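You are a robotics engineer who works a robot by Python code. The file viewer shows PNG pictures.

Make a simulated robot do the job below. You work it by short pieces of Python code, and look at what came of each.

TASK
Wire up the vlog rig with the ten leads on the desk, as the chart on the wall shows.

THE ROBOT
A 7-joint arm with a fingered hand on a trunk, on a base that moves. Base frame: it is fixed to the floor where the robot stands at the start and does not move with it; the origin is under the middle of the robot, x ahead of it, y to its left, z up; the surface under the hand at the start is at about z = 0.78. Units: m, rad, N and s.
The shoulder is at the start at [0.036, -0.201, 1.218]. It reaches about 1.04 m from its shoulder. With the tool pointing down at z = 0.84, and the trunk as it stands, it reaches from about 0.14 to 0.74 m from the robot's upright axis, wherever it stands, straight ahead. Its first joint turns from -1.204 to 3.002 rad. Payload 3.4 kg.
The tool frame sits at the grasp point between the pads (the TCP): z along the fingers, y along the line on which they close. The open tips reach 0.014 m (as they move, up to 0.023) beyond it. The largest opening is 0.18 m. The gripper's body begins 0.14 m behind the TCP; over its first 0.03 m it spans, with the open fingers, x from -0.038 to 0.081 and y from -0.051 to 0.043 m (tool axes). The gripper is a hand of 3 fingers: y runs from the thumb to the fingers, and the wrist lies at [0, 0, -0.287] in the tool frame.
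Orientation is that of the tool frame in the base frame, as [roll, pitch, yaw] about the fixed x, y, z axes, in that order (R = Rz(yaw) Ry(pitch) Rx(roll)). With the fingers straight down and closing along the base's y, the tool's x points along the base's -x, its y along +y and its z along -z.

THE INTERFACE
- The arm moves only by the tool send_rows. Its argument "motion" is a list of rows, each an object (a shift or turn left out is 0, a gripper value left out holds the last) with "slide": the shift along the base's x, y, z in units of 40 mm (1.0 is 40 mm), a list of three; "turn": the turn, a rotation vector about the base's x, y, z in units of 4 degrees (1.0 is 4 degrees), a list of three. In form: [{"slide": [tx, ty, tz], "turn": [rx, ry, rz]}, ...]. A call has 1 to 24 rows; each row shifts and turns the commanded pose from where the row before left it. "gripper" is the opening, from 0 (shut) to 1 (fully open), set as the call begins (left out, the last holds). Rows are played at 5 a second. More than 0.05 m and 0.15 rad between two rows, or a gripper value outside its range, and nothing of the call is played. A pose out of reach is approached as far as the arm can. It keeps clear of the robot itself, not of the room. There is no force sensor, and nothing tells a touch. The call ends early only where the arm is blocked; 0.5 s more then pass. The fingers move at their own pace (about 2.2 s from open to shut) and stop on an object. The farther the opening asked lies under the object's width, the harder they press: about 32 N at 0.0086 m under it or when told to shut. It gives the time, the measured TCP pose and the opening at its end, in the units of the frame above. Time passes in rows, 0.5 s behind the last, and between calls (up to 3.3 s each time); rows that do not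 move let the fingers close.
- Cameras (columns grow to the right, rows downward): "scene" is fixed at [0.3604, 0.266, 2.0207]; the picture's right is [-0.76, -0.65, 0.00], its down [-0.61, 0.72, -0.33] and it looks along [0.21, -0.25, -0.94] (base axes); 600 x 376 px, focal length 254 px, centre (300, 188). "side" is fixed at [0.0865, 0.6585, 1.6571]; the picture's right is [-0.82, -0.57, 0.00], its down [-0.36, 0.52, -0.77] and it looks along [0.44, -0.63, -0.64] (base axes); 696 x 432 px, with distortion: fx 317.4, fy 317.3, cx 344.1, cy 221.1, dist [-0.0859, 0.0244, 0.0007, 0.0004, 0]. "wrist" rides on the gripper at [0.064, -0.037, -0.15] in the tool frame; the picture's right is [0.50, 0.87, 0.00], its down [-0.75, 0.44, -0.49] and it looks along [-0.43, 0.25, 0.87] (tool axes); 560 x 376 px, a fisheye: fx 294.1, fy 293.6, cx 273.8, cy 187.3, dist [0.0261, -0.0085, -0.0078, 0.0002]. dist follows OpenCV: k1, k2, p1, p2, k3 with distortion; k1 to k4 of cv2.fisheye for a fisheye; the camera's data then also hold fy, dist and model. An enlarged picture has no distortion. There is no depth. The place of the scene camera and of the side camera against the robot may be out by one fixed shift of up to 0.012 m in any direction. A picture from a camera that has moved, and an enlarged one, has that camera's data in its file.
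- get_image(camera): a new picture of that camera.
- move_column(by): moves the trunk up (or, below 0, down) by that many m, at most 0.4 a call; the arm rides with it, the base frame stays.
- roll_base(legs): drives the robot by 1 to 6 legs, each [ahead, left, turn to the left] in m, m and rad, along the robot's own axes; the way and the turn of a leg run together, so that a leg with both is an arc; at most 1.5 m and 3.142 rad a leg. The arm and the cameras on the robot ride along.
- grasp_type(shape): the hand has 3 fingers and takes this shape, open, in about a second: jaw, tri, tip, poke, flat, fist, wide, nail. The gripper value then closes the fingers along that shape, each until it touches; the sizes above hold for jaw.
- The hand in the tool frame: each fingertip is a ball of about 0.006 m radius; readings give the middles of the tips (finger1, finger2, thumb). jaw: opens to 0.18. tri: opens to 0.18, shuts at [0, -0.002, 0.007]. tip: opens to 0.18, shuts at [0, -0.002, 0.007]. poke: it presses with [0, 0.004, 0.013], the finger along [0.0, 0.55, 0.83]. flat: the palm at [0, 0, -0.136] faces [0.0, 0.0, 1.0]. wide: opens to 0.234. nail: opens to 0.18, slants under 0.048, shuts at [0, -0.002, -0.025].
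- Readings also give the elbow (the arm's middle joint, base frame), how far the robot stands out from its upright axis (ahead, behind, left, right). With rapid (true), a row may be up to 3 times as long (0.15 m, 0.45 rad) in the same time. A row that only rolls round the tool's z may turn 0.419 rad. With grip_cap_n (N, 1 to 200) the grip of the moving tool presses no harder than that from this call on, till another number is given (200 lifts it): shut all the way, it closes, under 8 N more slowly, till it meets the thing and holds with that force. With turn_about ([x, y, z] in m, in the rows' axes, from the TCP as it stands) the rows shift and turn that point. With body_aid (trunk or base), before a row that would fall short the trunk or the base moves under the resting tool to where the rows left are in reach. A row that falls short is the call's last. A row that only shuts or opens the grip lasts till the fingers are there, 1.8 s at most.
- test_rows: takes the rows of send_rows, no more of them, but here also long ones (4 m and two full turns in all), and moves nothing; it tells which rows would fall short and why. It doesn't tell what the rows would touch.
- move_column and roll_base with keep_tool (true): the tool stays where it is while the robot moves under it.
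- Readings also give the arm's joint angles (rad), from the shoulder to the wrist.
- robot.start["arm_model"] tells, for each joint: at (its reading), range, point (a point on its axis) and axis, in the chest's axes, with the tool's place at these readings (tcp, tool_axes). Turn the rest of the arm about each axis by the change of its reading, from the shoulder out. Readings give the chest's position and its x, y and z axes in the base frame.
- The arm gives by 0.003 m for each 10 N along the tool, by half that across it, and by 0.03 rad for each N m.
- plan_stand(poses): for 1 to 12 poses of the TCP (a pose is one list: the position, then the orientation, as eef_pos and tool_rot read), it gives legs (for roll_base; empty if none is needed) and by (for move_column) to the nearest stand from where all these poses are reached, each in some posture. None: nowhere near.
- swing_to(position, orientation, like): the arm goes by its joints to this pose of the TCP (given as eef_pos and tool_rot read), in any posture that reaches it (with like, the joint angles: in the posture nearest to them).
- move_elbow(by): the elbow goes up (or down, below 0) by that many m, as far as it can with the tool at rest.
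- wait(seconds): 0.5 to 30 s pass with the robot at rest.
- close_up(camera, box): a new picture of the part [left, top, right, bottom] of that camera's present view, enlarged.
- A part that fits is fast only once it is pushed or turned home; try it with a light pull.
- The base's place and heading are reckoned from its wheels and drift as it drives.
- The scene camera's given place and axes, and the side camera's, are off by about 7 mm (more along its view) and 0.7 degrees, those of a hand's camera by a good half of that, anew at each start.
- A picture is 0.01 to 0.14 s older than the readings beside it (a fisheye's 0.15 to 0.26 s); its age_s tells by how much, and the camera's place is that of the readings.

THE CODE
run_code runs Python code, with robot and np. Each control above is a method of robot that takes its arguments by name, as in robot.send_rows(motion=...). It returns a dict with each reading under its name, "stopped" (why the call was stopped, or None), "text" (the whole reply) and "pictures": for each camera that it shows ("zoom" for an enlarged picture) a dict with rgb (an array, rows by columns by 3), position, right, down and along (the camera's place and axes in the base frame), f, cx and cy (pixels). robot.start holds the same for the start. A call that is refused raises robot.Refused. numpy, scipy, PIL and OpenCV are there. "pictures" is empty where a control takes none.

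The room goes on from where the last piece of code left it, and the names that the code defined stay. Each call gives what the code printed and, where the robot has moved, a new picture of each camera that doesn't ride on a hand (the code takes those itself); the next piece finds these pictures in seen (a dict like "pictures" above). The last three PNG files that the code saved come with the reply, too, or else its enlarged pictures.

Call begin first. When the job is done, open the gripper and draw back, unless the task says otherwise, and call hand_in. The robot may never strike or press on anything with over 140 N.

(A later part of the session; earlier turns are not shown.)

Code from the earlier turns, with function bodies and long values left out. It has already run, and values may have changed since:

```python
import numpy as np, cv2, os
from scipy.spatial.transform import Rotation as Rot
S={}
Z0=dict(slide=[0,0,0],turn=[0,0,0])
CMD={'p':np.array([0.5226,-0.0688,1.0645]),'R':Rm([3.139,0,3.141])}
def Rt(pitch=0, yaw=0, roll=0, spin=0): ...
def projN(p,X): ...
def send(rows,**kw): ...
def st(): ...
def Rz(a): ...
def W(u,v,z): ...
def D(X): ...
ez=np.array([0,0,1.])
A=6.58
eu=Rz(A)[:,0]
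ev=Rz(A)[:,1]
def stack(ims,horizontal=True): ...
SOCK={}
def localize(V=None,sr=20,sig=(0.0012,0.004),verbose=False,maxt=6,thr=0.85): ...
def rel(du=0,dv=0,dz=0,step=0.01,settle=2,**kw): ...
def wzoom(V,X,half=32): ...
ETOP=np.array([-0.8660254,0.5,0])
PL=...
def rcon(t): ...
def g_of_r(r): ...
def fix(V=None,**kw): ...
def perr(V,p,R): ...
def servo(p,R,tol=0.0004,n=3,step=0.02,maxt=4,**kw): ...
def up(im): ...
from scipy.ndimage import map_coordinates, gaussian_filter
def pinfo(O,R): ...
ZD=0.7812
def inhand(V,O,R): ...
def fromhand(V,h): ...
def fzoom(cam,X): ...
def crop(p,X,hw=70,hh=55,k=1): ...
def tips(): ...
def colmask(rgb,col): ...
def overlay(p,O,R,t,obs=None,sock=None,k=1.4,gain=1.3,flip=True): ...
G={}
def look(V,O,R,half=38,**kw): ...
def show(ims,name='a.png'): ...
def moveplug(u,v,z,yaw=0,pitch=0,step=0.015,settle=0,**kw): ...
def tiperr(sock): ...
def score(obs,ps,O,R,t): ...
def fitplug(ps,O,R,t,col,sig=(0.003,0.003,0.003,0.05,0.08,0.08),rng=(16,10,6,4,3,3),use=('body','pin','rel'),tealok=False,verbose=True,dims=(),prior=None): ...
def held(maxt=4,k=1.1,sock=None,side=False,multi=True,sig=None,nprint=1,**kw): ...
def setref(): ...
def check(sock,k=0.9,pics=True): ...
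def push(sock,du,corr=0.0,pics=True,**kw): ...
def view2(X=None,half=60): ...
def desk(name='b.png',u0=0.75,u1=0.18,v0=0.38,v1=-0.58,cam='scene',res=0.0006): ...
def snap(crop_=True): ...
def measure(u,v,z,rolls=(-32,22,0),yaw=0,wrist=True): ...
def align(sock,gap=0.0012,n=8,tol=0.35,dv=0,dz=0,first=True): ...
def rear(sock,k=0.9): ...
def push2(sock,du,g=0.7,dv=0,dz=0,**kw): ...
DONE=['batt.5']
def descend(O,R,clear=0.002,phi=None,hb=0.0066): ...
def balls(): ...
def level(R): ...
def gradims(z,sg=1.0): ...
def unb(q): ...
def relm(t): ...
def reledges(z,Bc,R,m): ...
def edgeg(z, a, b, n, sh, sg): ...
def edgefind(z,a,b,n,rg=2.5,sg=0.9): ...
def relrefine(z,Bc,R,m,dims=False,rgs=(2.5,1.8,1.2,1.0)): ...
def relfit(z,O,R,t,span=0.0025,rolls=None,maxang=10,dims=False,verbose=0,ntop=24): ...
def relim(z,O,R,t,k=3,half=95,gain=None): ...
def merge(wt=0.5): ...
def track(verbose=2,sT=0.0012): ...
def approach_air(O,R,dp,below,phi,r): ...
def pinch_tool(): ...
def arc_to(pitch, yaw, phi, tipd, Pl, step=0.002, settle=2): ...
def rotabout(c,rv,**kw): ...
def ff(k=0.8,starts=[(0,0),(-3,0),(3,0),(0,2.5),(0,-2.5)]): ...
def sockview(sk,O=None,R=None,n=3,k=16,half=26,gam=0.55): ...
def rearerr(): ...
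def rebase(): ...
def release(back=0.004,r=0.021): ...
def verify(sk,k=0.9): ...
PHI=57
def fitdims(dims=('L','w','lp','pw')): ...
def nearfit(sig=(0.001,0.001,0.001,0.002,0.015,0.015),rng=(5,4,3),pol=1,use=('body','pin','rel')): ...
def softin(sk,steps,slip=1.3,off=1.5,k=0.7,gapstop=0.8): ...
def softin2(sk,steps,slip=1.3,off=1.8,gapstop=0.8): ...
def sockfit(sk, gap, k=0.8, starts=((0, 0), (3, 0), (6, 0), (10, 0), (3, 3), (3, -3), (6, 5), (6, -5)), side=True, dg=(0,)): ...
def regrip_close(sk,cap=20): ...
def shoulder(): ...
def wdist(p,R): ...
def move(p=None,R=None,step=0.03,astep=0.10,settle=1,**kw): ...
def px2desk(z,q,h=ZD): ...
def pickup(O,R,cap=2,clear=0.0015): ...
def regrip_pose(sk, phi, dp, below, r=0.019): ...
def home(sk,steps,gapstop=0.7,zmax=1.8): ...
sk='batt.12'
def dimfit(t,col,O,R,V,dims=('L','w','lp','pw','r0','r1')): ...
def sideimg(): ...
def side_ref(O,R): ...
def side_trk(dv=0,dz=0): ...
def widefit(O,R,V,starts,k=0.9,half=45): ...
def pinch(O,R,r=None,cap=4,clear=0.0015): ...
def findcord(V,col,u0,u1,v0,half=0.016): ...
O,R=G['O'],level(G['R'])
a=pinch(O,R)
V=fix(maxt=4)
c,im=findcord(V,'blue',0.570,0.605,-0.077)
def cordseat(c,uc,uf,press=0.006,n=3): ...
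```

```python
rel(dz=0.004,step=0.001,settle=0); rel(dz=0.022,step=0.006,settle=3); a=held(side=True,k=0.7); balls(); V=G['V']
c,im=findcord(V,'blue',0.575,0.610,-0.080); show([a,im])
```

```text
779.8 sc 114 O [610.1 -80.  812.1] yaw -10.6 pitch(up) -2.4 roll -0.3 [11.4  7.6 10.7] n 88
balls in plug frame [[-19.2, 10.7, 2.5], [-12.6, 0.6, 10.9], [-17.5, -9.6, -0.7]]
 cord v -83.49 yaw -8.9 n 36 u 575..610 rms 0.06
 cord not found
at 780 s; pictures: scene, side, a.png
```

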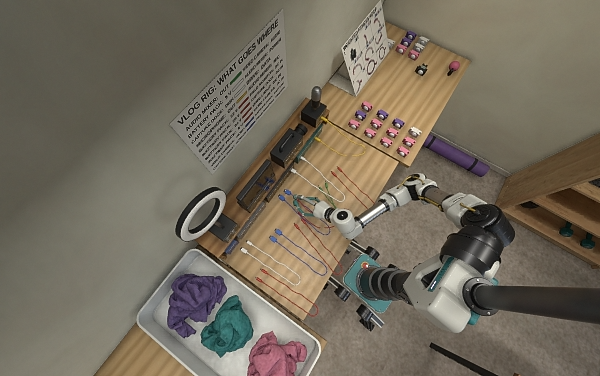

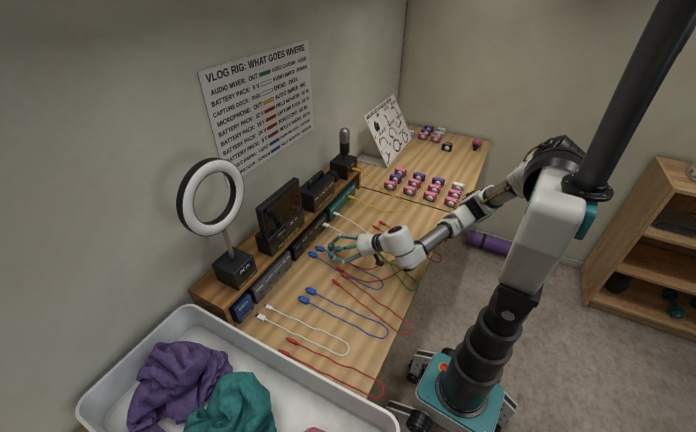

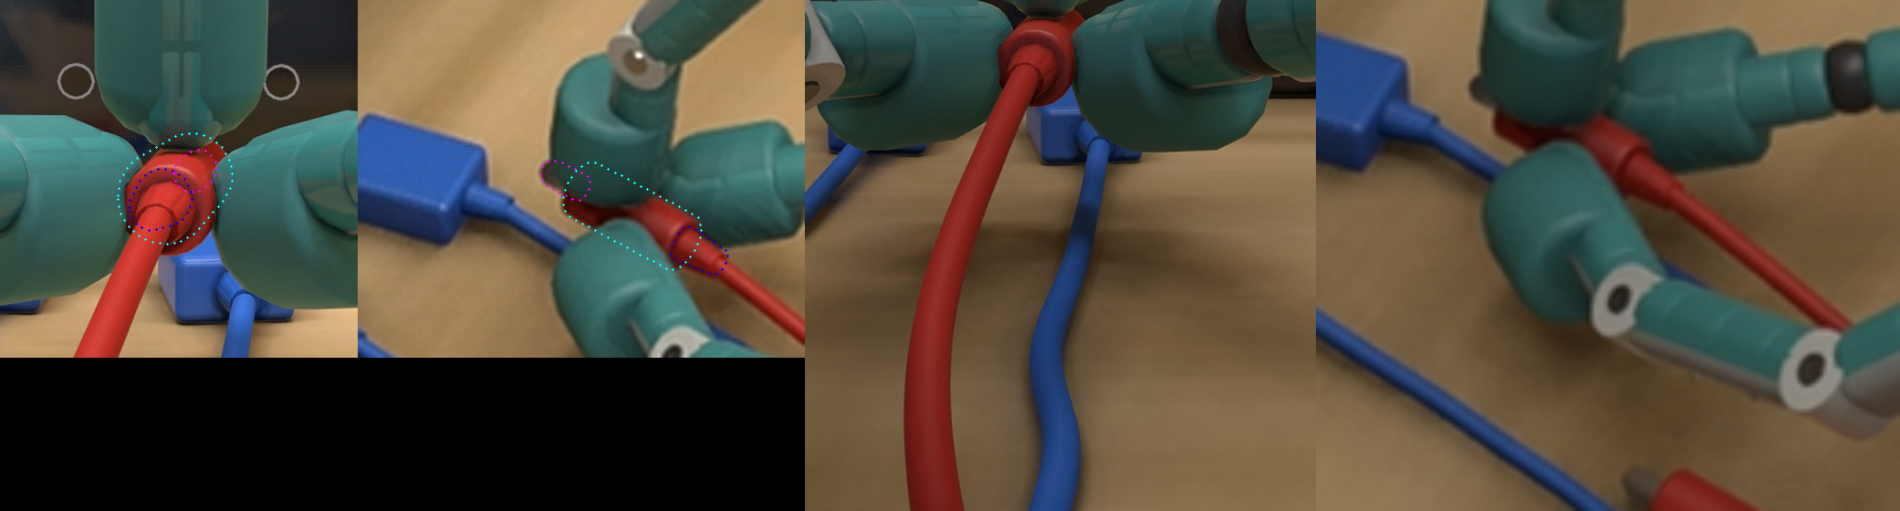

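```python
def cordregrip(c,uc,up_,hb0=0.001,cap=3,ropen=None):
    t=G['t']; yaw=np.degrees(np.arctan(c[0])); v=c[1]+c[0]*(up_-uc); Rw=Rt(PHI,A+yaw,0,30); rc=rcon(t)-0.002; ropen=ropen or rcon(t)+0.0012
    tool=lambda hb,r:W(up_,v,ZD+hb)-Rw@(-r/2*ETOP+np.array([0,0,0.007]))
    hb=0.004+PL[t]['h']/2+hb0
    servo(tool(hb+0.005,rc),Rw,n=1,step=0.006); V=servo(tool(hb+0.0005,rc),Rw,n=3,step=0.002,tol=0.0006); ims=[snap()]
    send([Z0],gripper=g_of_r(ropen)); ims.append(snap()); send([Z0]*3); ims.append(snap()); fix(maxt=3)
    G['pg'],G['Rg']=tool(0.0066,ropen),Rw; move(tool(0.0056,ropen),Rw,step=0.001,settle=2); V=localize(maxt=3); print(perr(V,G['pg'],Rw)[0]); ims.append(snap())
    G['O'],G['R']=W(up_,v,ZD+0.004+PL[t]['h']/2)+Rz(A+yaw)[:,0]*PL[t]['dp'],Rz(A+yaw)
    return stack(ims)
show(cordregrip(c[0],0.5925,0.590,hb0=0.0003)); show(view2(),'b.png')
```

```text
servo [-0.08  0.28  0.18] [-0.26  0.13  0.39] 85
 servo [ 0.41 -0.57  0.35] [ 0.1  -0.19 -0.2 ] 80
782.4 sides [11.4 10.7] top 7.6 z [6.4 6.3 6.9] 0.011
783.5 sides [16.2 14.3] top 13.1 z [7.2 5.5 7.2] 0.0194
784.4 sides [15.9 14.3] top 15.4 z [6.7 7.1 7.2] 0.019
[0.19 0.47 0.36]
786.1 sides [14.5 14.3] top 15.4 z [6.4 7.1 7.2] 0.0186
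at 787 s; pictures: scene, side, a.png, b.png
```

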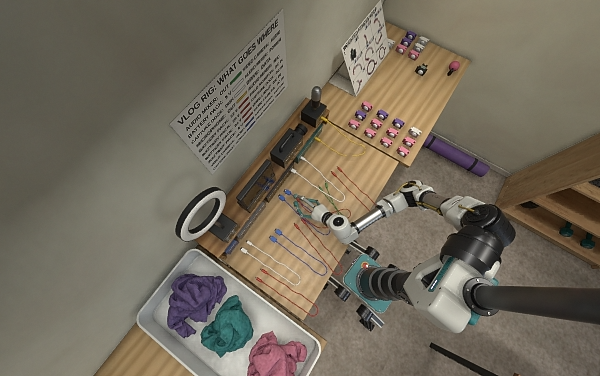

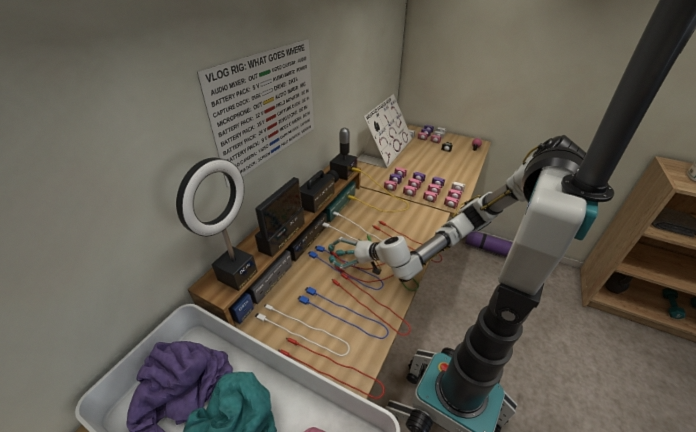

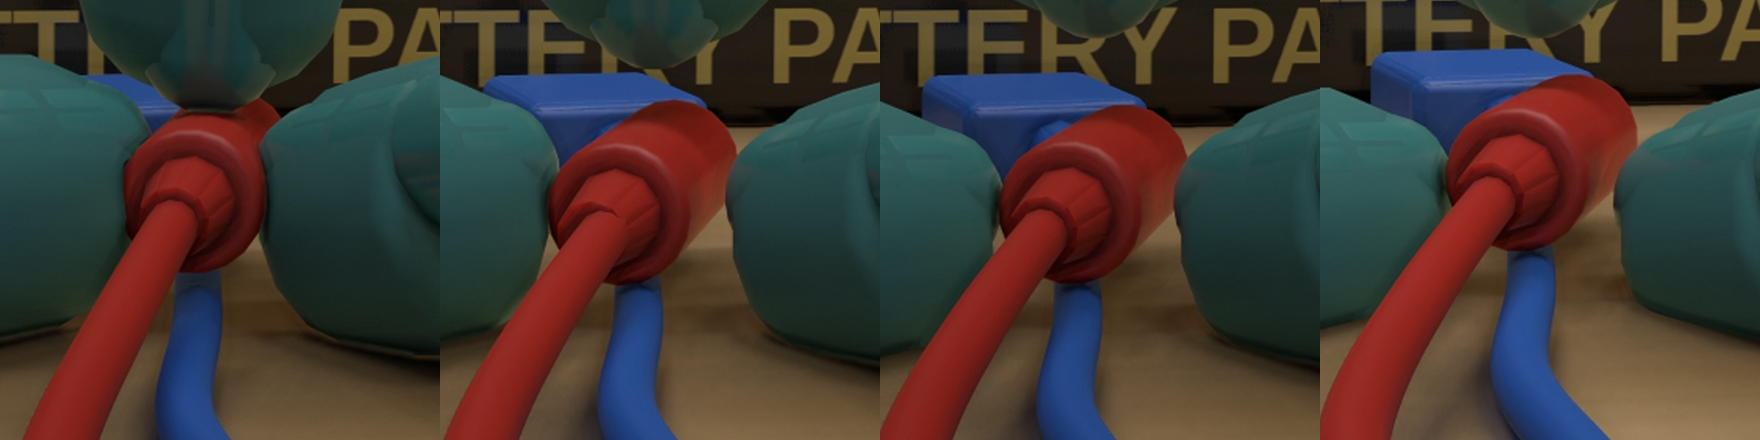

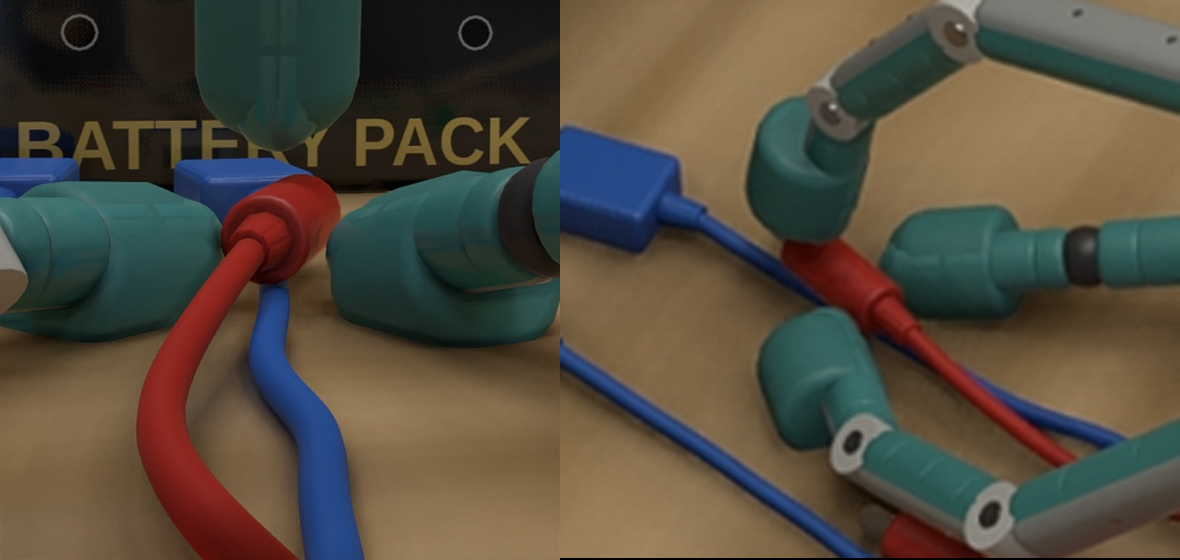

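```python
V=fix(maxt=4); O,R=G['O'],G['R']
im=widefit(O-ev*0.004,Rz(-12)@R,V,[(a,b,0,0,y) for a in (0,0.003) for b in (-0.002,0.001) for y in (-5,3)]); G['H']=inhand(V,G['O'],G['R']); balls(); show(im); print(PHI)
```

```text
sc 279 O [609.9 -90.5 790.6] yaw -21.3 pitch(up) -0.3 roll -0.0 tip [618.3 -93.8 790.6] rear [585.5 -81.  790.7]
sc 277 O [609.9 -90.6 790.6] yaw -21.3 pitch(up) -0.3 roll 0.0 tip [618.3 -93.8 790.6] rear [585.5 -81.  790.7]
balls in plug frame [[-23.7, 13.1, -1.1], [-8.8, 2.4, 16.6], [-18.1, -11.8, -2.4]]
57
at 787 s; pictures: a.png
```

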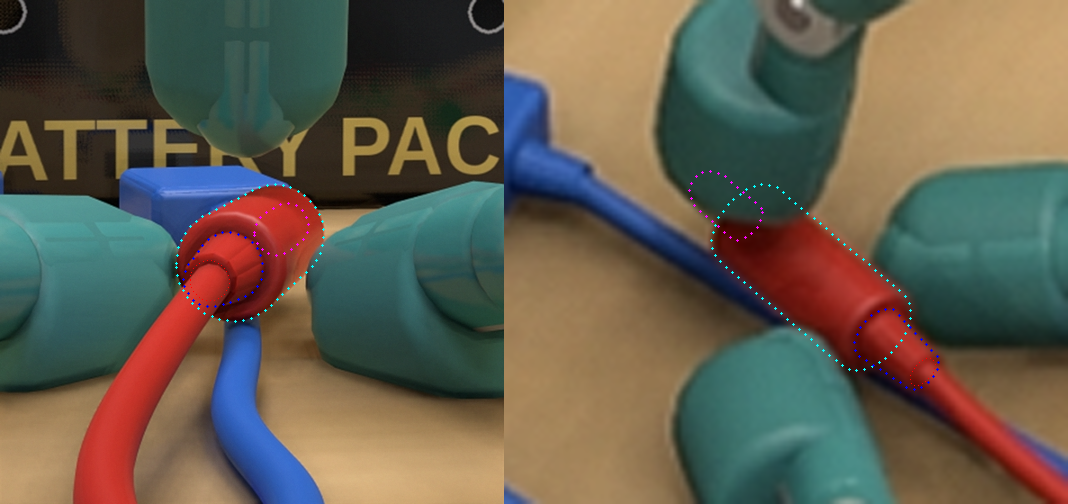

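```python
O,R=G['O'].copy(),G['R'].copy()
P_=V['tp']+V['tR']@pinch_tool(); rel(dz=0.0015,step=0.001,settle=0); rotabout(P_,ez*np.radians(-10),astep=0.05,settle=1); rel(dz=-0.004,step=0.001,settle=2)
V=localize(maxt=4); im=widefit(O,R,V,[(0,0,0,0,0),(0,0,0,0,4),(0,0,0,0,-4)],k=0.7); G['H']=inhand(V,G['O'],G['R']); balls()
send([Z0],gripper=0.0,grip_cap_n=2.5); send([Z0]*3); V=localize(maxt=4)
im2=widefit(G['O'],G['R'],V,[(0,0,0,0,0),(0,0,0,0,4),(0,0,0.001,0,0)],k=0.7); G['H']=inhand(V,G['O'],G['R']); balls(); print(tips())
rel(dz=0.005,step=0.001,settle=0); rel(dz=0.012,step=0.004,settle=2); c=held(side=True,k=0.7); balls()
show(np.vstack([im,im2])); show(c,'b.png')
```

```text
sc 293 O [611.8 -91.3 790.4] yaw -20.5 pitch(up) -0.8 roll -0.0 tip [620.2 -94.4 790.2] rear [587.3 -82.1 790.7]
sc 292 O [611.8 -91.3 790.4] yaw -20.5 pitch(up) -0.8 roll 0.0 tip [620.2 -94.4 790.2] rear [587.2 -82.1 790.7]
balls in plug frame [[-24.1, 13.5, -2.6], [-11.2, -0.2, 16.0], [-23.1, -11.8, -3.5]]
sc 193 O [612.  -93.6 787.9] yaw -23.8 pitch(up) -7.3 roll -0.5 tip [620.1 -97.2 786.8] rear [588.2 -83.1 791.3]
sc 178 O [611.9 -93.5 788.1] yaw -23.6 pitch(up) -7.0 roll -0.2 tip [620.1 -97.1 787. ] rear [588.1 -83.1 791.3]
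balls in plug frame [[-21.7, 11.3, -3.0], [-15.8, 0.9, 10.9], [-22.3, -9.3, -3.5]]
[11.9 10.4 11. ]
794.7 sc 173 O [613.3 -93.5 801.1] yaw -23.1 pitch(up) -8.4 roll -0.3 [10.7 10.4 12.4] n 77
balls in plug frame [[-24.3, 9.9, -3.3], [-16.6, 0.6, 11.1], [-22.8, -10.1, -3.3]]
at 795 s; pictures: scene, side, a.png, b.png
```

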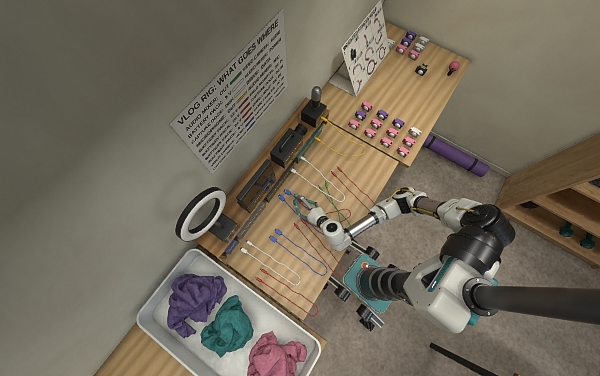

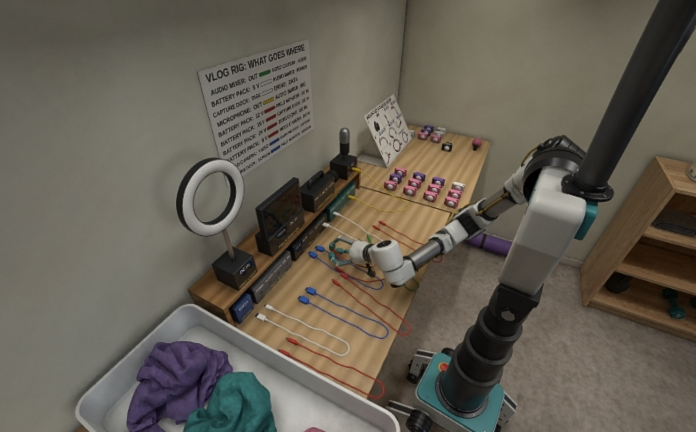

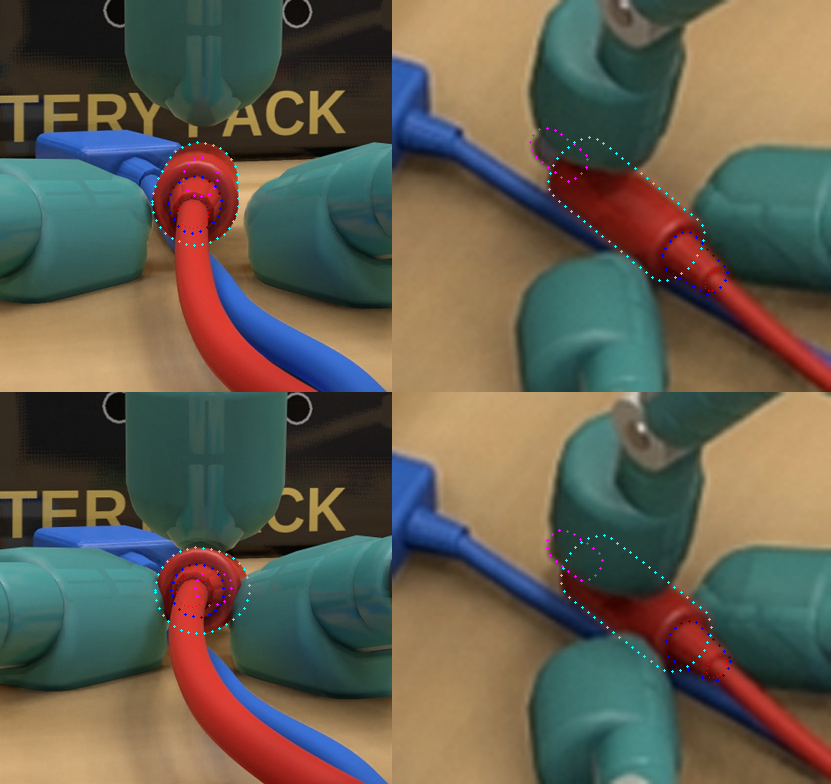

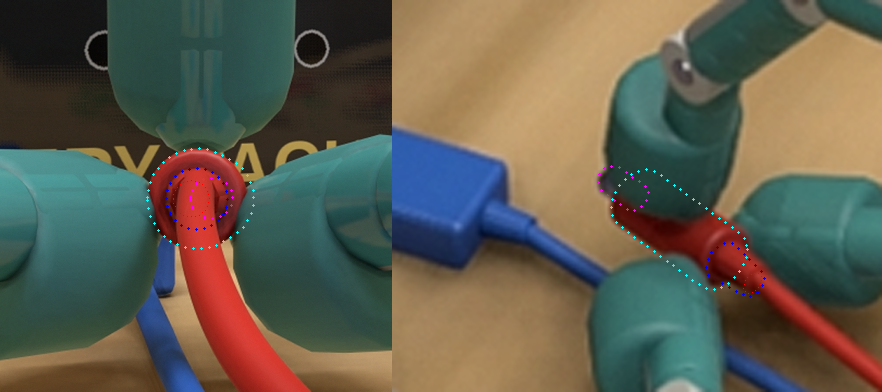

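```python
rel(dz=0.03,step=0.008,settle=0)
im=measure(0.645,SOCK[sk][1],0.835,rolls=(-30,-12,0)); balls(); show(im); st()
def tilt(): return np.degrees(np.arccos(-(G['H'][1].T@np.array([0,0,1]))[2]))
print('tilt',tilt())
```

```text
n [129, 91, 85]
 fit 0body:23/24 0rel:33/50 1body:34/34 1pin:25/25 2body:31/31 2pin:19/19 3body:22/22 3pin:24/24 sd [0.1  0.09 0.05 0.01 0.14 0.23]
sc 599 O [ 644.  -146.3  835.6] yaw 2.2 pitch(up) -1.5 roll 0.1
sc 598 O [ 644.  -146.3  835.6] yaw 2.2 pitch(up) -1.5 roll 0.1
sc 596 O [ 644.  -146.3  835.6] yaw 2.2 pitch(up) -1.5 roll 0.0
[10.7 10.4 11.4]
balls in plug frame [[-23.1, 9.8, -3.4], [-16.2, 0.2, 11.2], [-22.2, -9.1, -3.6]]
t 803.7 p [0.63, -0.0748, 0.8402] w 0.0098 q [0.527, 0.7, -1.321, 1.843, -0.532, -0.925, 0.482] elb [0.1896, -0.4297, 1.0072] err [ 0.46  0.3  -0.79] [0.01 0.01 0.11]
tilt 67.02138887460801
at 804 s; pictures: scene, side, a.png
```

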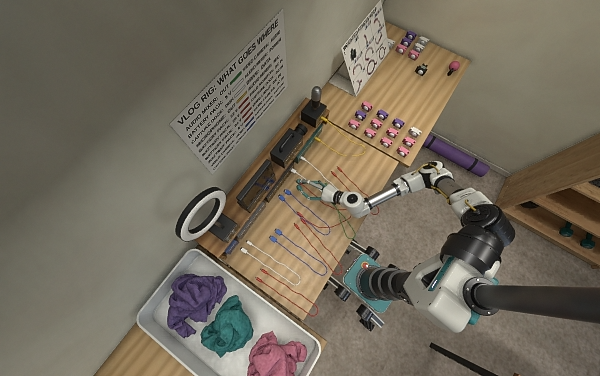

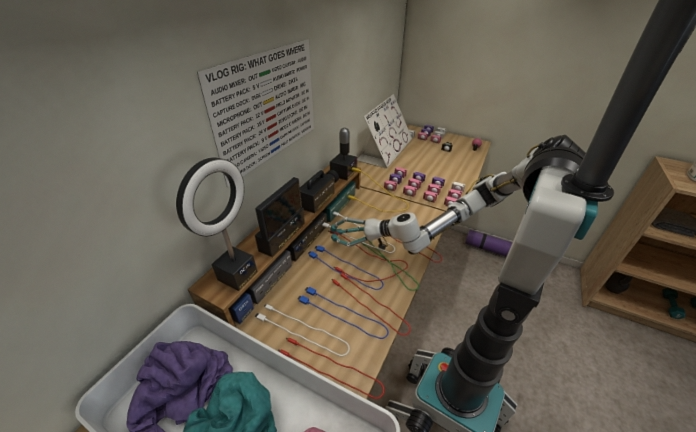

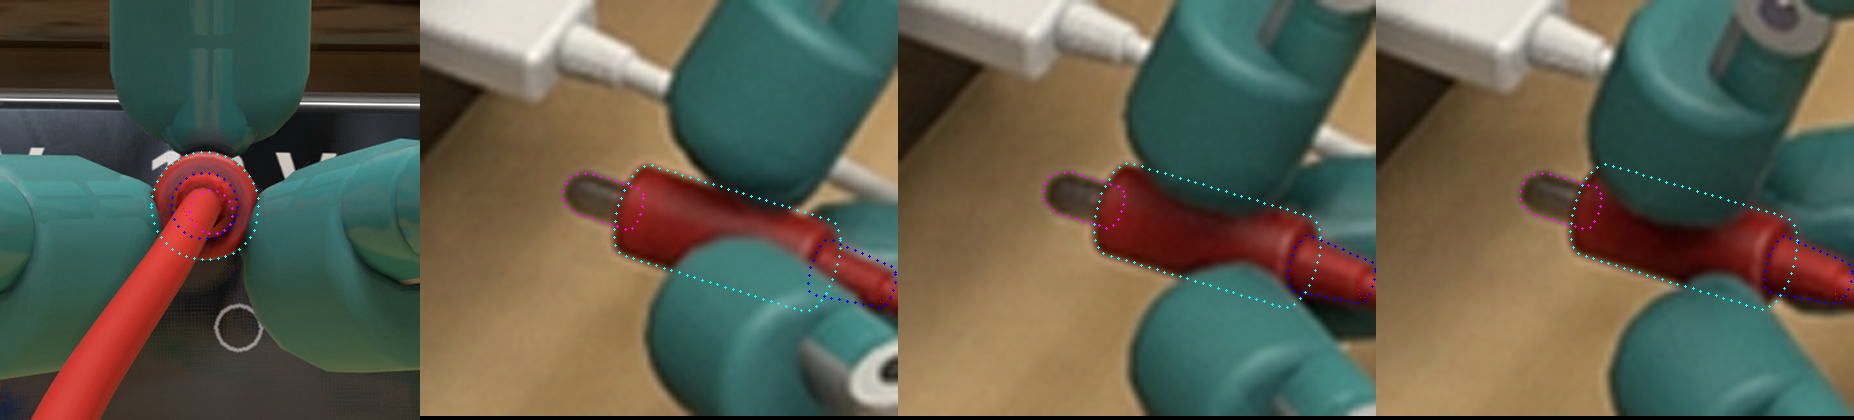

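```python
align(sk,gap=0.002,n=5,tol=0.3); check(sk); O1,R1=nearfit(); s0=sockview(sk,O1,R1,half=30,k=10); G['H']=inhand(G['V'],O1,R1); setref(); check(sk,pics=False)
side_ref(G['O'],G['R']); print(D(G['V']['pos'])*1000)
def peck(sk,steps,lag=0.9,corr=0.6):
    g0=(SOCK[sk][0]-D(G['O'])[0])*1000-G['sref']['gap']+G['sref']['last']
    for du in steps:
        push(sk,du,corr=corr,pics=False); sg=side_trk(dv=0); hg=(SOCK[sk][0]-D(G['O'])[0])*1000
        if sg-(hg-g0)>lag or np.hypot(*G['sh'][:2])>0.9: print('  blocked'); return False
    return True
peck(sk,[0.001]*5); show(check(sk)); show(np.vstack([s0,sockview(sk,G['O'],G['R'],half=30,k=10)]),'b.png')
```

```text
806.0 tip [-12.01   0.7   -0.5 ] gap 21.0 ypr 0.2 -0.0 0.2 rear shift left -0.05 up 0.24 (0.92) [10.7 10.4 11.4] n 64
807.5 tip [-4.96 -0.07 -0.33] gap 14.0 ypr 0.2 -0.0 0.2 rear shift left -0.07 up 0.30 (0.89) [10.7 10.4 11.4] n 61
808.4 tip [-1.93 -0.82  0.46] gap 10.9 ypr -0.2 -0.2 -0.3 rear shift left -0.33 up -0.00 (0.91) [10.7 10.4 11.4] n 60
809.1 tip [-1.89 -0.5  -0.24] gap 10.9 ypr -0.1 -0.2 -0.1 rear shift left -0.04 up 0.28 (0.91) [10.7 10.4 11.4] n 61
809.8 tip [-1.76  0.39 -0.6 ] gap 10.8 ypr -0.1 -0.2 -0.1 rear shift left 0.29 up 0.22 (0.88) [10.7 10.4 11.4] n 60
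810.6 tip [-1.42  0.83 -0.14] gap 10.4 ypr -0.1 -0.2 -0.1 rear shift left -0.12 up 0.24 (0.60) [10.7 10.4 11.4] n 61
811.2 tip [-2.07  0.32  0.42] gap 11.1 ypr -0.1 -0.2 -0.1 rear shift left -0.04 up 0.35 (0.87) [10.7 10.4 11.4] n 61
811.2 tip [-2.08  0.32  0.42] gap 11.1 ypr -0.1 -0.2 -0.1 rear shift left -0.04 up 0.35 (0.87) [10.7 10.4 11.4] n 61
 fit 0body:18/20 0rel:46/60 1body:27/27 1pin:21/21 sd [0.22 0.1  0.05 0.01 0.15 0.24]
O [ 692.8 -146.8  816.7] yaw 0.3 pitch(up) -0.9 roll -0.1 tip [-2.34  0.51  0.14]
811.2 tip [-2.34  0.51  0.14] gap 11.3 ypr 0.3 -0.9 -0.1 rear shift left -0.00 up -0.00 (1.00) [10.7 10.4 11.4] n 61
[ 494.9448 -152.0427  812.5632]
812.1 tip [-1.69 -0.56 -0.39] gap 10.7 ypr 0.3 -0.9 -0.1 rear shift left -0.06 up -0.01 (0.99) [10.7 10.4 11.4] n 62
   SIDE gap 11.3 (moved 0.1, z 0.7) ncc 0.99
813.0 tip [-0.61 -0.32  0.3 ] gap 9.6 ypr 0.3 -0.9 -0.1 rear shift left -0.20 up 0.04 (0.96) [10.7 10.4 11.4] n 61
   SIDE gap 10.1 (moved 1.2, z 1.2) ncc 0.99
813.9 tip [0.09 0.1  0.02] gap 8.9 ypr 0.3 -0.9 -0.1 rear shift left -0.05 up -0.09 (0.97) [10.5 10.4 11.4] n 60
   SIDE gap 9.2 (moved 2.1, z 0.2) ncc 0.99
814.8 tip [ 0.93  0.28 -0.38] gap 8.1 ypr 0.3 -0.9 -0.1 rear shift left -0.34 up -0.33 (0.88) [10.5 10.4 11.4] n 60
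   SIDE gap 8.5 (moved 2.9, z -0.2) ncc 0.99
815.7 tip [1.5  0.38 0.34] gap 7.5 ypr 0.3 -0.9 -0.1 rear shift left -0.00 up 0.04 (0.98) [10.5 10.4 11.4] n 60
   SIDE gap 8.0 (moved 3.3, z 0.5) ncc 0.99
815.7 tip [1.5  0.37 0.34] gap 7.5 ypr 0.3 -0.9 -0.1 rear shift left -0.00 up 0.04 (0.98) [10.5 10.4 11.4] n 60
at 816 s; pictures: scene, side, a.png, b.png
```

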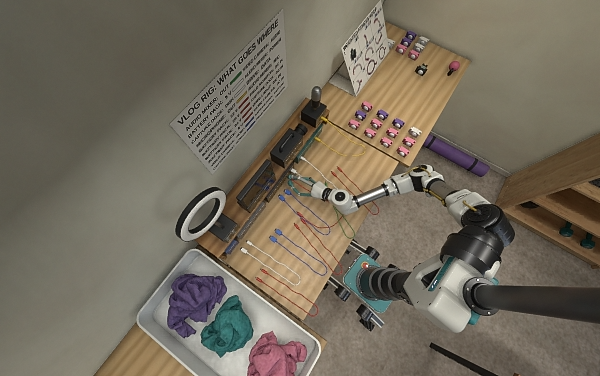

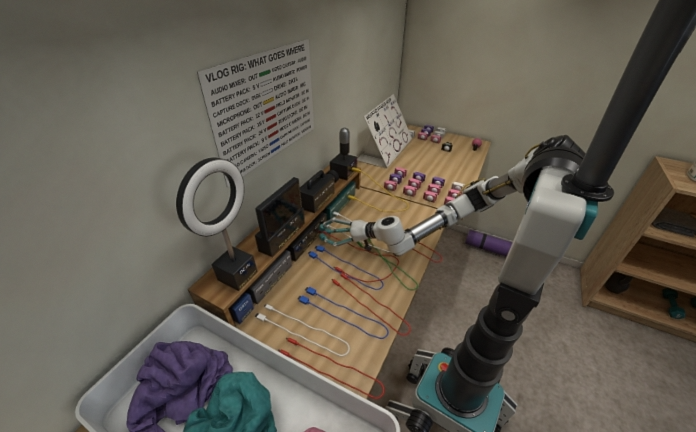

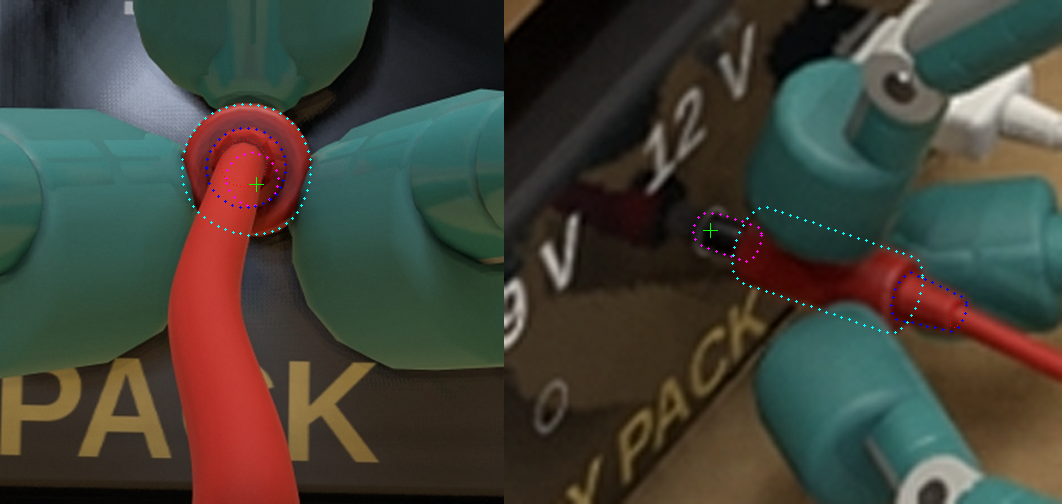

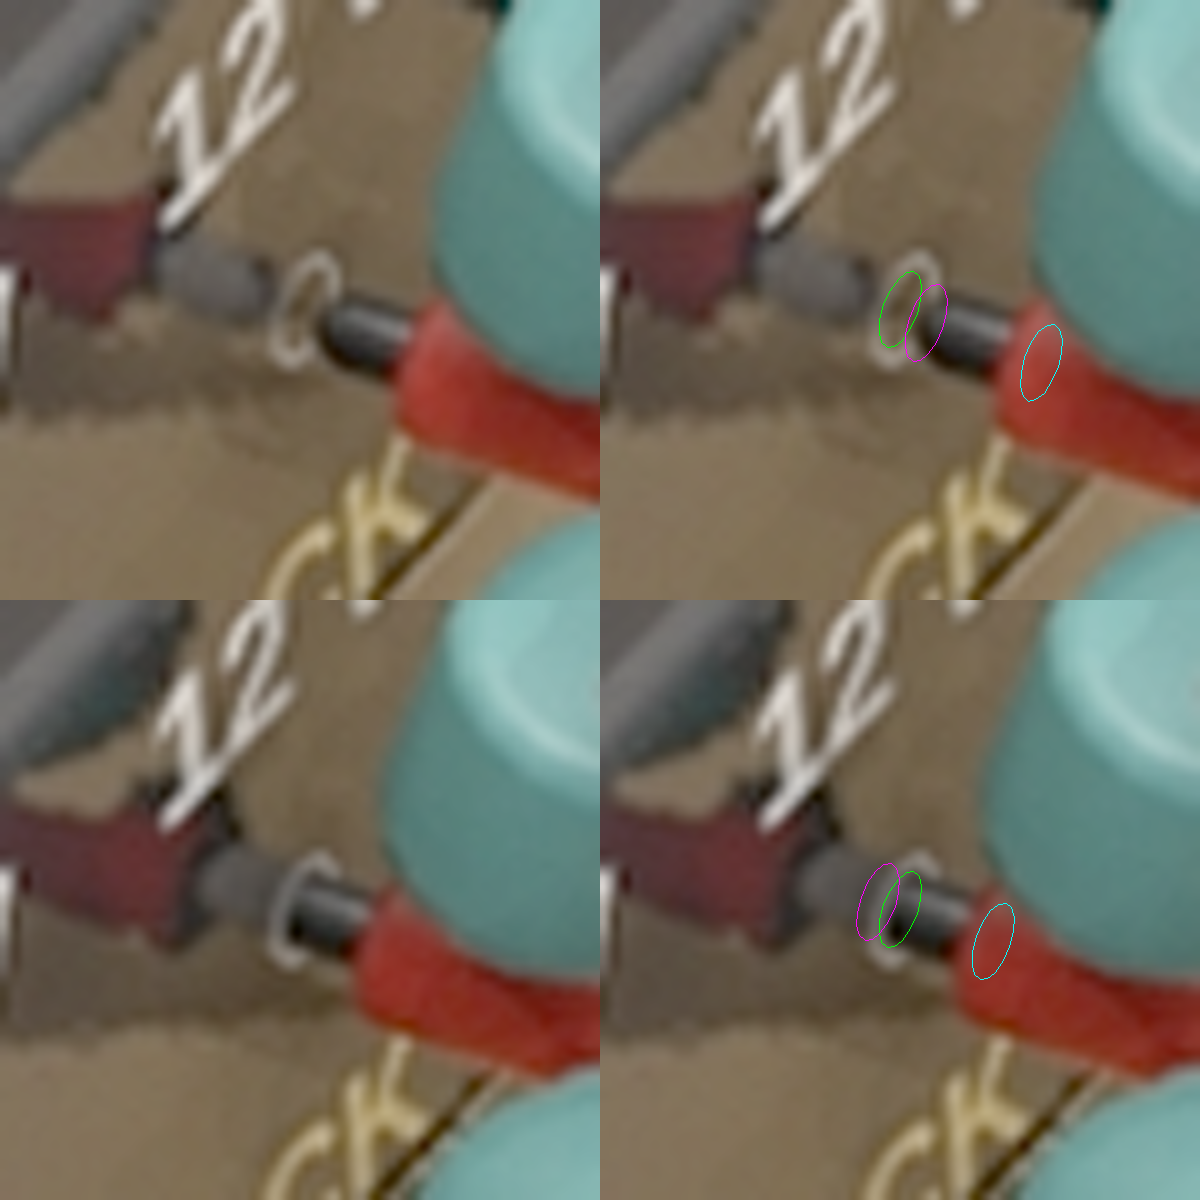

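```python
def peck(sk,steps,lag=0.8,corr=0.6):
    sg=side_trk(); g0=(SOCK[sk][0]-D(G['O'])[0])*1000-sg; cmd=0; s0=sg
    for du in steps:
        push(sk,du,corr=corr,pics=False); sg=side_trk(dv=tiperr(sk)[1]-G['sref'].get('v',0)); hg=(SOCK[sk][0]-D(G['O'])[0])*1000; cmd+=du*1000
        if sg-(hg-g0)>lag or np.hypot(*G['sh'][:2])>0.9 or cmd-(s0-sg)>1.8: print('  blocked'); return False
    return True
G['sref']['v']=0.5
peck(sk,[0.001]*3); balls(); show(check(sk))
```

```text
SIDE gap 8.0 (moved 3.3, z 0.5) ncc 0.99
816.6 tip [2.14 0.01 0.1 ] gap 6.9 ypr 0.3 -0.9 -0.1 rear shift left -0.28 up -0.12 (0.94) [10.5 10.4 12.4] n 59
   SIDE gap 7.6 (moved 3.8, z 0.2) ncc 0.98
817.5 tip [ 3.02  0.19 -0.14] gap 6.0 ypr 0.3 -0.9 -0.1 rear shift left -0.11 up -0.23 (0.96) [10.5 10.4 12.4] n 60
   SIDE gap 6.9 (moved 4.4, z -0.3) ncc 0.98
818.4 tip [ 3.16  0.31 -0.11] gap 5.8 ypr 0.3 -0.9 -0.1 rear shift left -0.19 up -0.25 (0.94) [10.5 10.4 12.4] n 59
   SIDE gap 6.9 (moved 4.4, z -0.2) ncc 0.98
  blocked
balls in plug frame [[-22.9, 10.0, -2.8], [-16.1, 0.2, 11.2], [-22.7, -10.4, -3.0]]
818.4 tip [ 3.16  0.31 -0.11] gap 5.8 ypr 0.3 -0.9 -0.1 rear shift left -0.19 up -0.25 (0.94) [10.5 10.4 12.4] n 60
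at 818 s; pictures: scene, side, a.png
```

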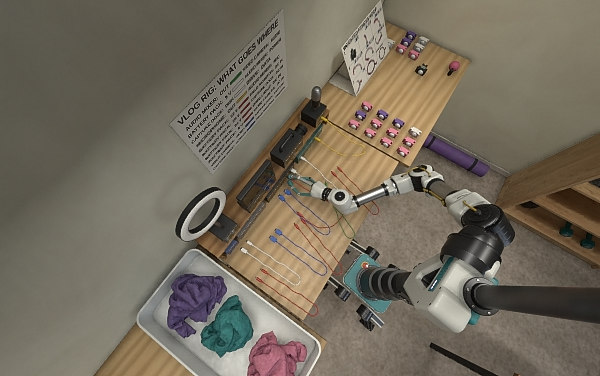

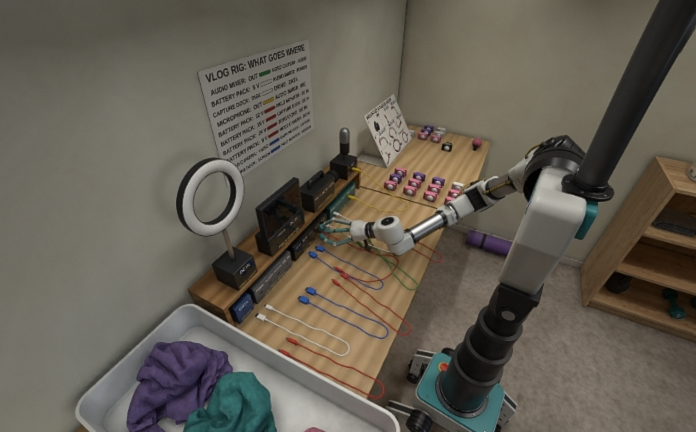

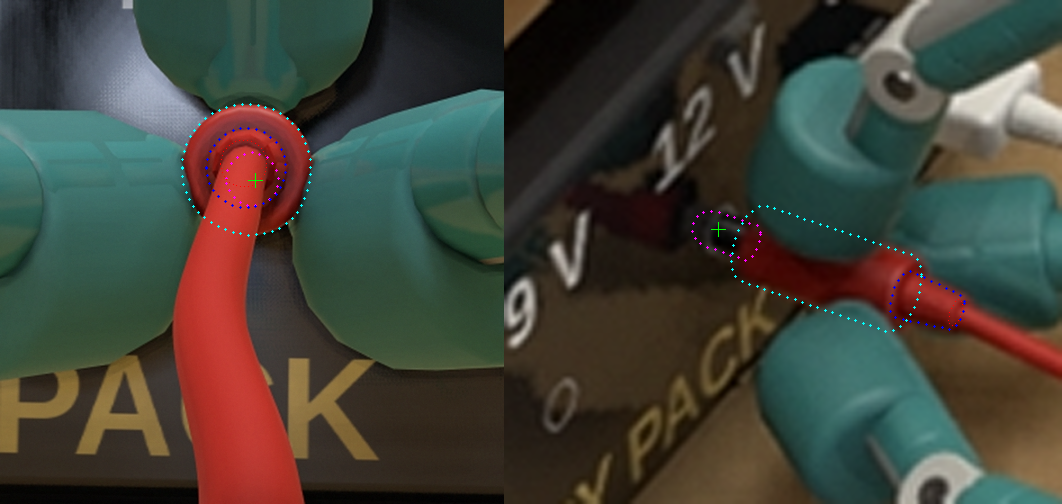

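```python
def home2(sk,steps,gapstop=0.6,cap=None):
    if cap:
        send([Z0]*4,grip_cap_n=cap); check(sk); G['roff']=np.zeros(3); rear(sk); rebase(); side_trk(dv=G['re'][1]-G['sref'].get('v',0))
    ims=[]
    for du in steps:
        ims.append(push2(sk,du)); rebase(); sg=side_trk(dv=G['re'][1]-G['sref'].get('v',0)); b=((np.array(S['fingertips'])-G['H'][0])@G['H'][1]*1000)
        if min(sg,G['gap']+0.5)<gapstop or np.abs(G['re'][1:]).max()>2.2 or (b[0,2]+b[2,2])/2>G.get('zmax',0.5) or b[1,0]>-8.0: break
    return ims
ims=home2(sk,[0.002]*6,cap=18); show(np.vstack(ims[-2:]))
```

```text
819.3 tip [3.98 0.63 0.68] gap 5.0 ypr 0.4 -0.8 -0.1 rear shift left 2.20 up 1.23 (0.77) [9.9 7.9 9.3] n 61
   GAP 6.1 rear off axis v 0.26 z 1.01  (moved in hand [-1.04 -0.16 -0.17]) sc 89
balls in plug frame [[-21.5, 10.1, -1.3], [-17.0, 1.1, 9.6], [-22.8, -6.9, -2.0]]
   SIDE gap 5.6 (moved 5.7, z -0.5) ncc 0.94
820.4 tip [3.99 0.56 0.58] gap 5.0 ypr 0.4 -0.8 -0.0 rear shift left 1.91 up 0.75 (0.86) [11.6  7.9  9.3] n 62
   GAP 5.5 rear off axis v 0.11 z 1.00  (moved in hand [-0.53 -0.21 -0.08]) sc 93
balls in plug frame [[-21.6, 11.4, -2.7], [-16.5, 1.3, 9.7], [-22.3, -6.7, -2.0]]
   SIDE gap 4.6 (moved 6.7, z -0.9) ncc 0.95
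821.6 tip [4.4  0.99 0.26] gap 4.6 ypr 0.3 -0.8 -0.0 rear shift left 2.11 up 0.56 (0.79) [11.6  7.9  9.3] n 60
   GAP 4.4 rear off axis v 0.91 z 0.80  (moved in hand [0.19 0.14 0.05]) sc 80
balls in plug frame [[-21.8, 11.3, -2.7], [-16.7, 1.1, 9.6], [-22.5, -6.8, -2.0]]
   SIDE gap 4.0 (moved 7.4, z -1.2) ncc 0.93
822.7 tip [ 5.61  0.78 -0.2 ] gap 3.4 ypr 0.4 -0.7 -0.0 rear shift left 1.91 up -0.07 (0.80) [11.6  6.8  9.3] n 60
   GAP 3.8 rear off axis v 0.30 z 0.44  (moved in hand [-0.45 -0.24  0.2 ]) sc 90
balls in plug frame [[-21.3, 11.5, -2.9], [-17.9, 1.8, 8.8], [-22.1, -6.6, -2.2]]
   SIDE gap 3.1 (moved 8.2, z -2.4) ncc 0.94
824.4 tip [ 8.8   0.36 -0.08] gap 0.2 ypr 0.4 -0.7 -0.0 rear shift left 1.79 up 0.17 (0.79) [11.6  6.8  9.3] n 57
   GAP -0.6 rear off axis v 1.10 z 0.43  (moved in hand [0.79 0.98 0.06]) sc 59
balls in plug frame [[-22.1, 10.5, -3.0], [-18.7, 0.8, 8.8], [-22.8, -7.5, -2.3]]
   SIDE gap 0.2 (moved 11.1, z -1.0) ncc 0.93
at 825 s; pictures: scene, side, a.png
```

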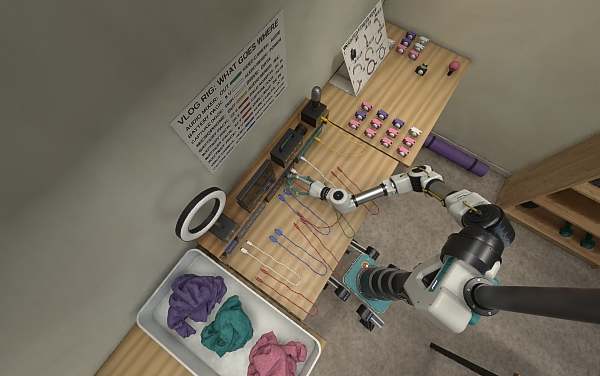

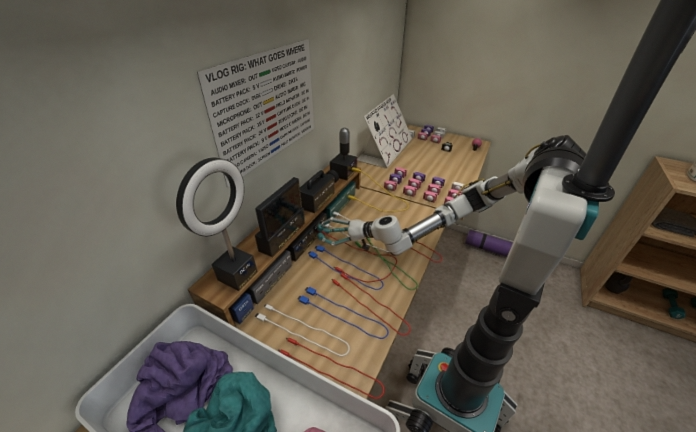

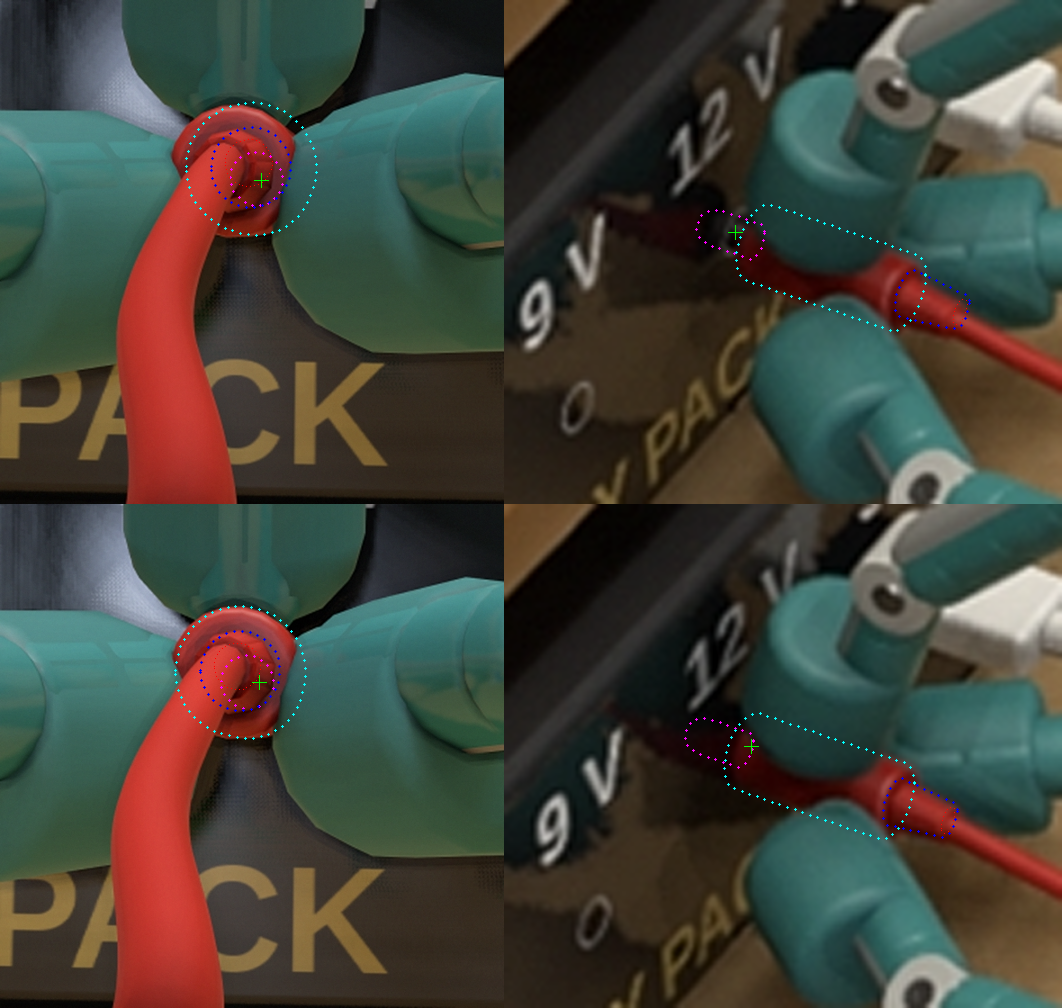

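```python
home2(sk,[0.002]); release(back=0.003); show(verify(sk))
```

```text
826.2 tip [10.22  1.05 -0.24] gap -1.2 ypr 0.5 -0.7 -0.0 rear shift left 1.53 up 0.27 (0.89) [11.6  7.7  9.3] n 57
   GAP -1.1 rear off axis v 1.30 z 0.37  (moved in hand [-0.13  0.53  0.19]) sc 63
balls in plug frame [[-22.0, 10.0, -3.2], [-18.1, -0.0, 9.4], [-22.7, -8.1, -2.5]]
   SIDE gap 0.2 (moved 11.1, z -0.6) ncc 0.94
VERIFY sc 215 O [ 704.8 -147.2  816.7] yaw 0.5 pitch(up) 1.0 roll -0.0 gap -0.6 [(201, np.float64(-0.6)), (200, np.float64(-0.2))]
at 832 s; pictures: scene, side, a.png
```

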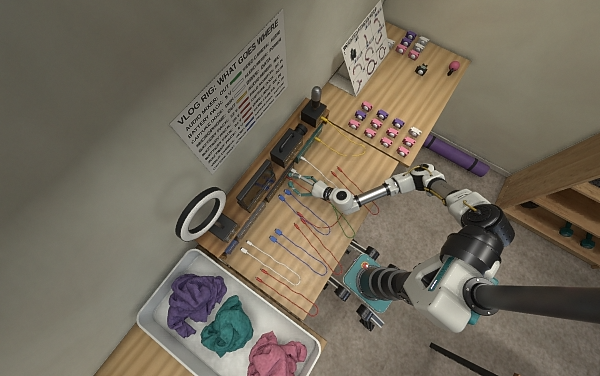

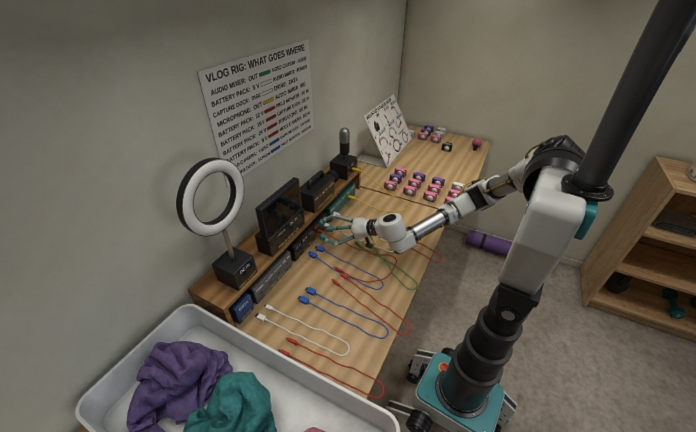

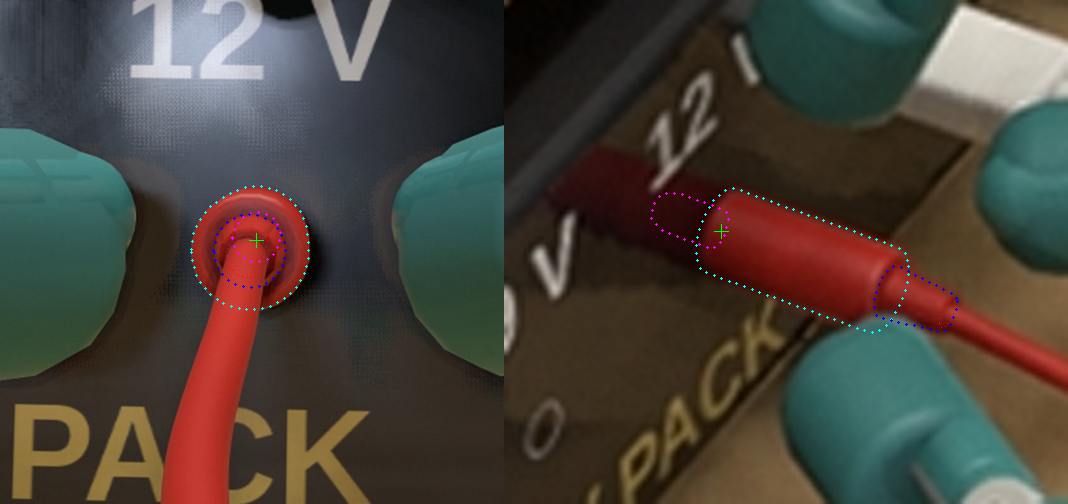

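```python
DONE.append(sk)
def park(v=-0.50):
    p=D(CMD['p'])
    if p[0]>0.65: rel(du=-0.03,dz=0.035,settle=0)
    p=D(CMD['p']); move(W(min(p[0],0.60),p[1],max(p[2],0.92)),Rt(55,A,0,30),settle=0); move(W(0.58,v,0.99),Rt(55,A,0,30))
park(); desk('b.png',0.75,0.2,0.2,-0.45,cam='side',res=0.0005)
```

```text
at 838 s; pictures: scene, side, b.png
```

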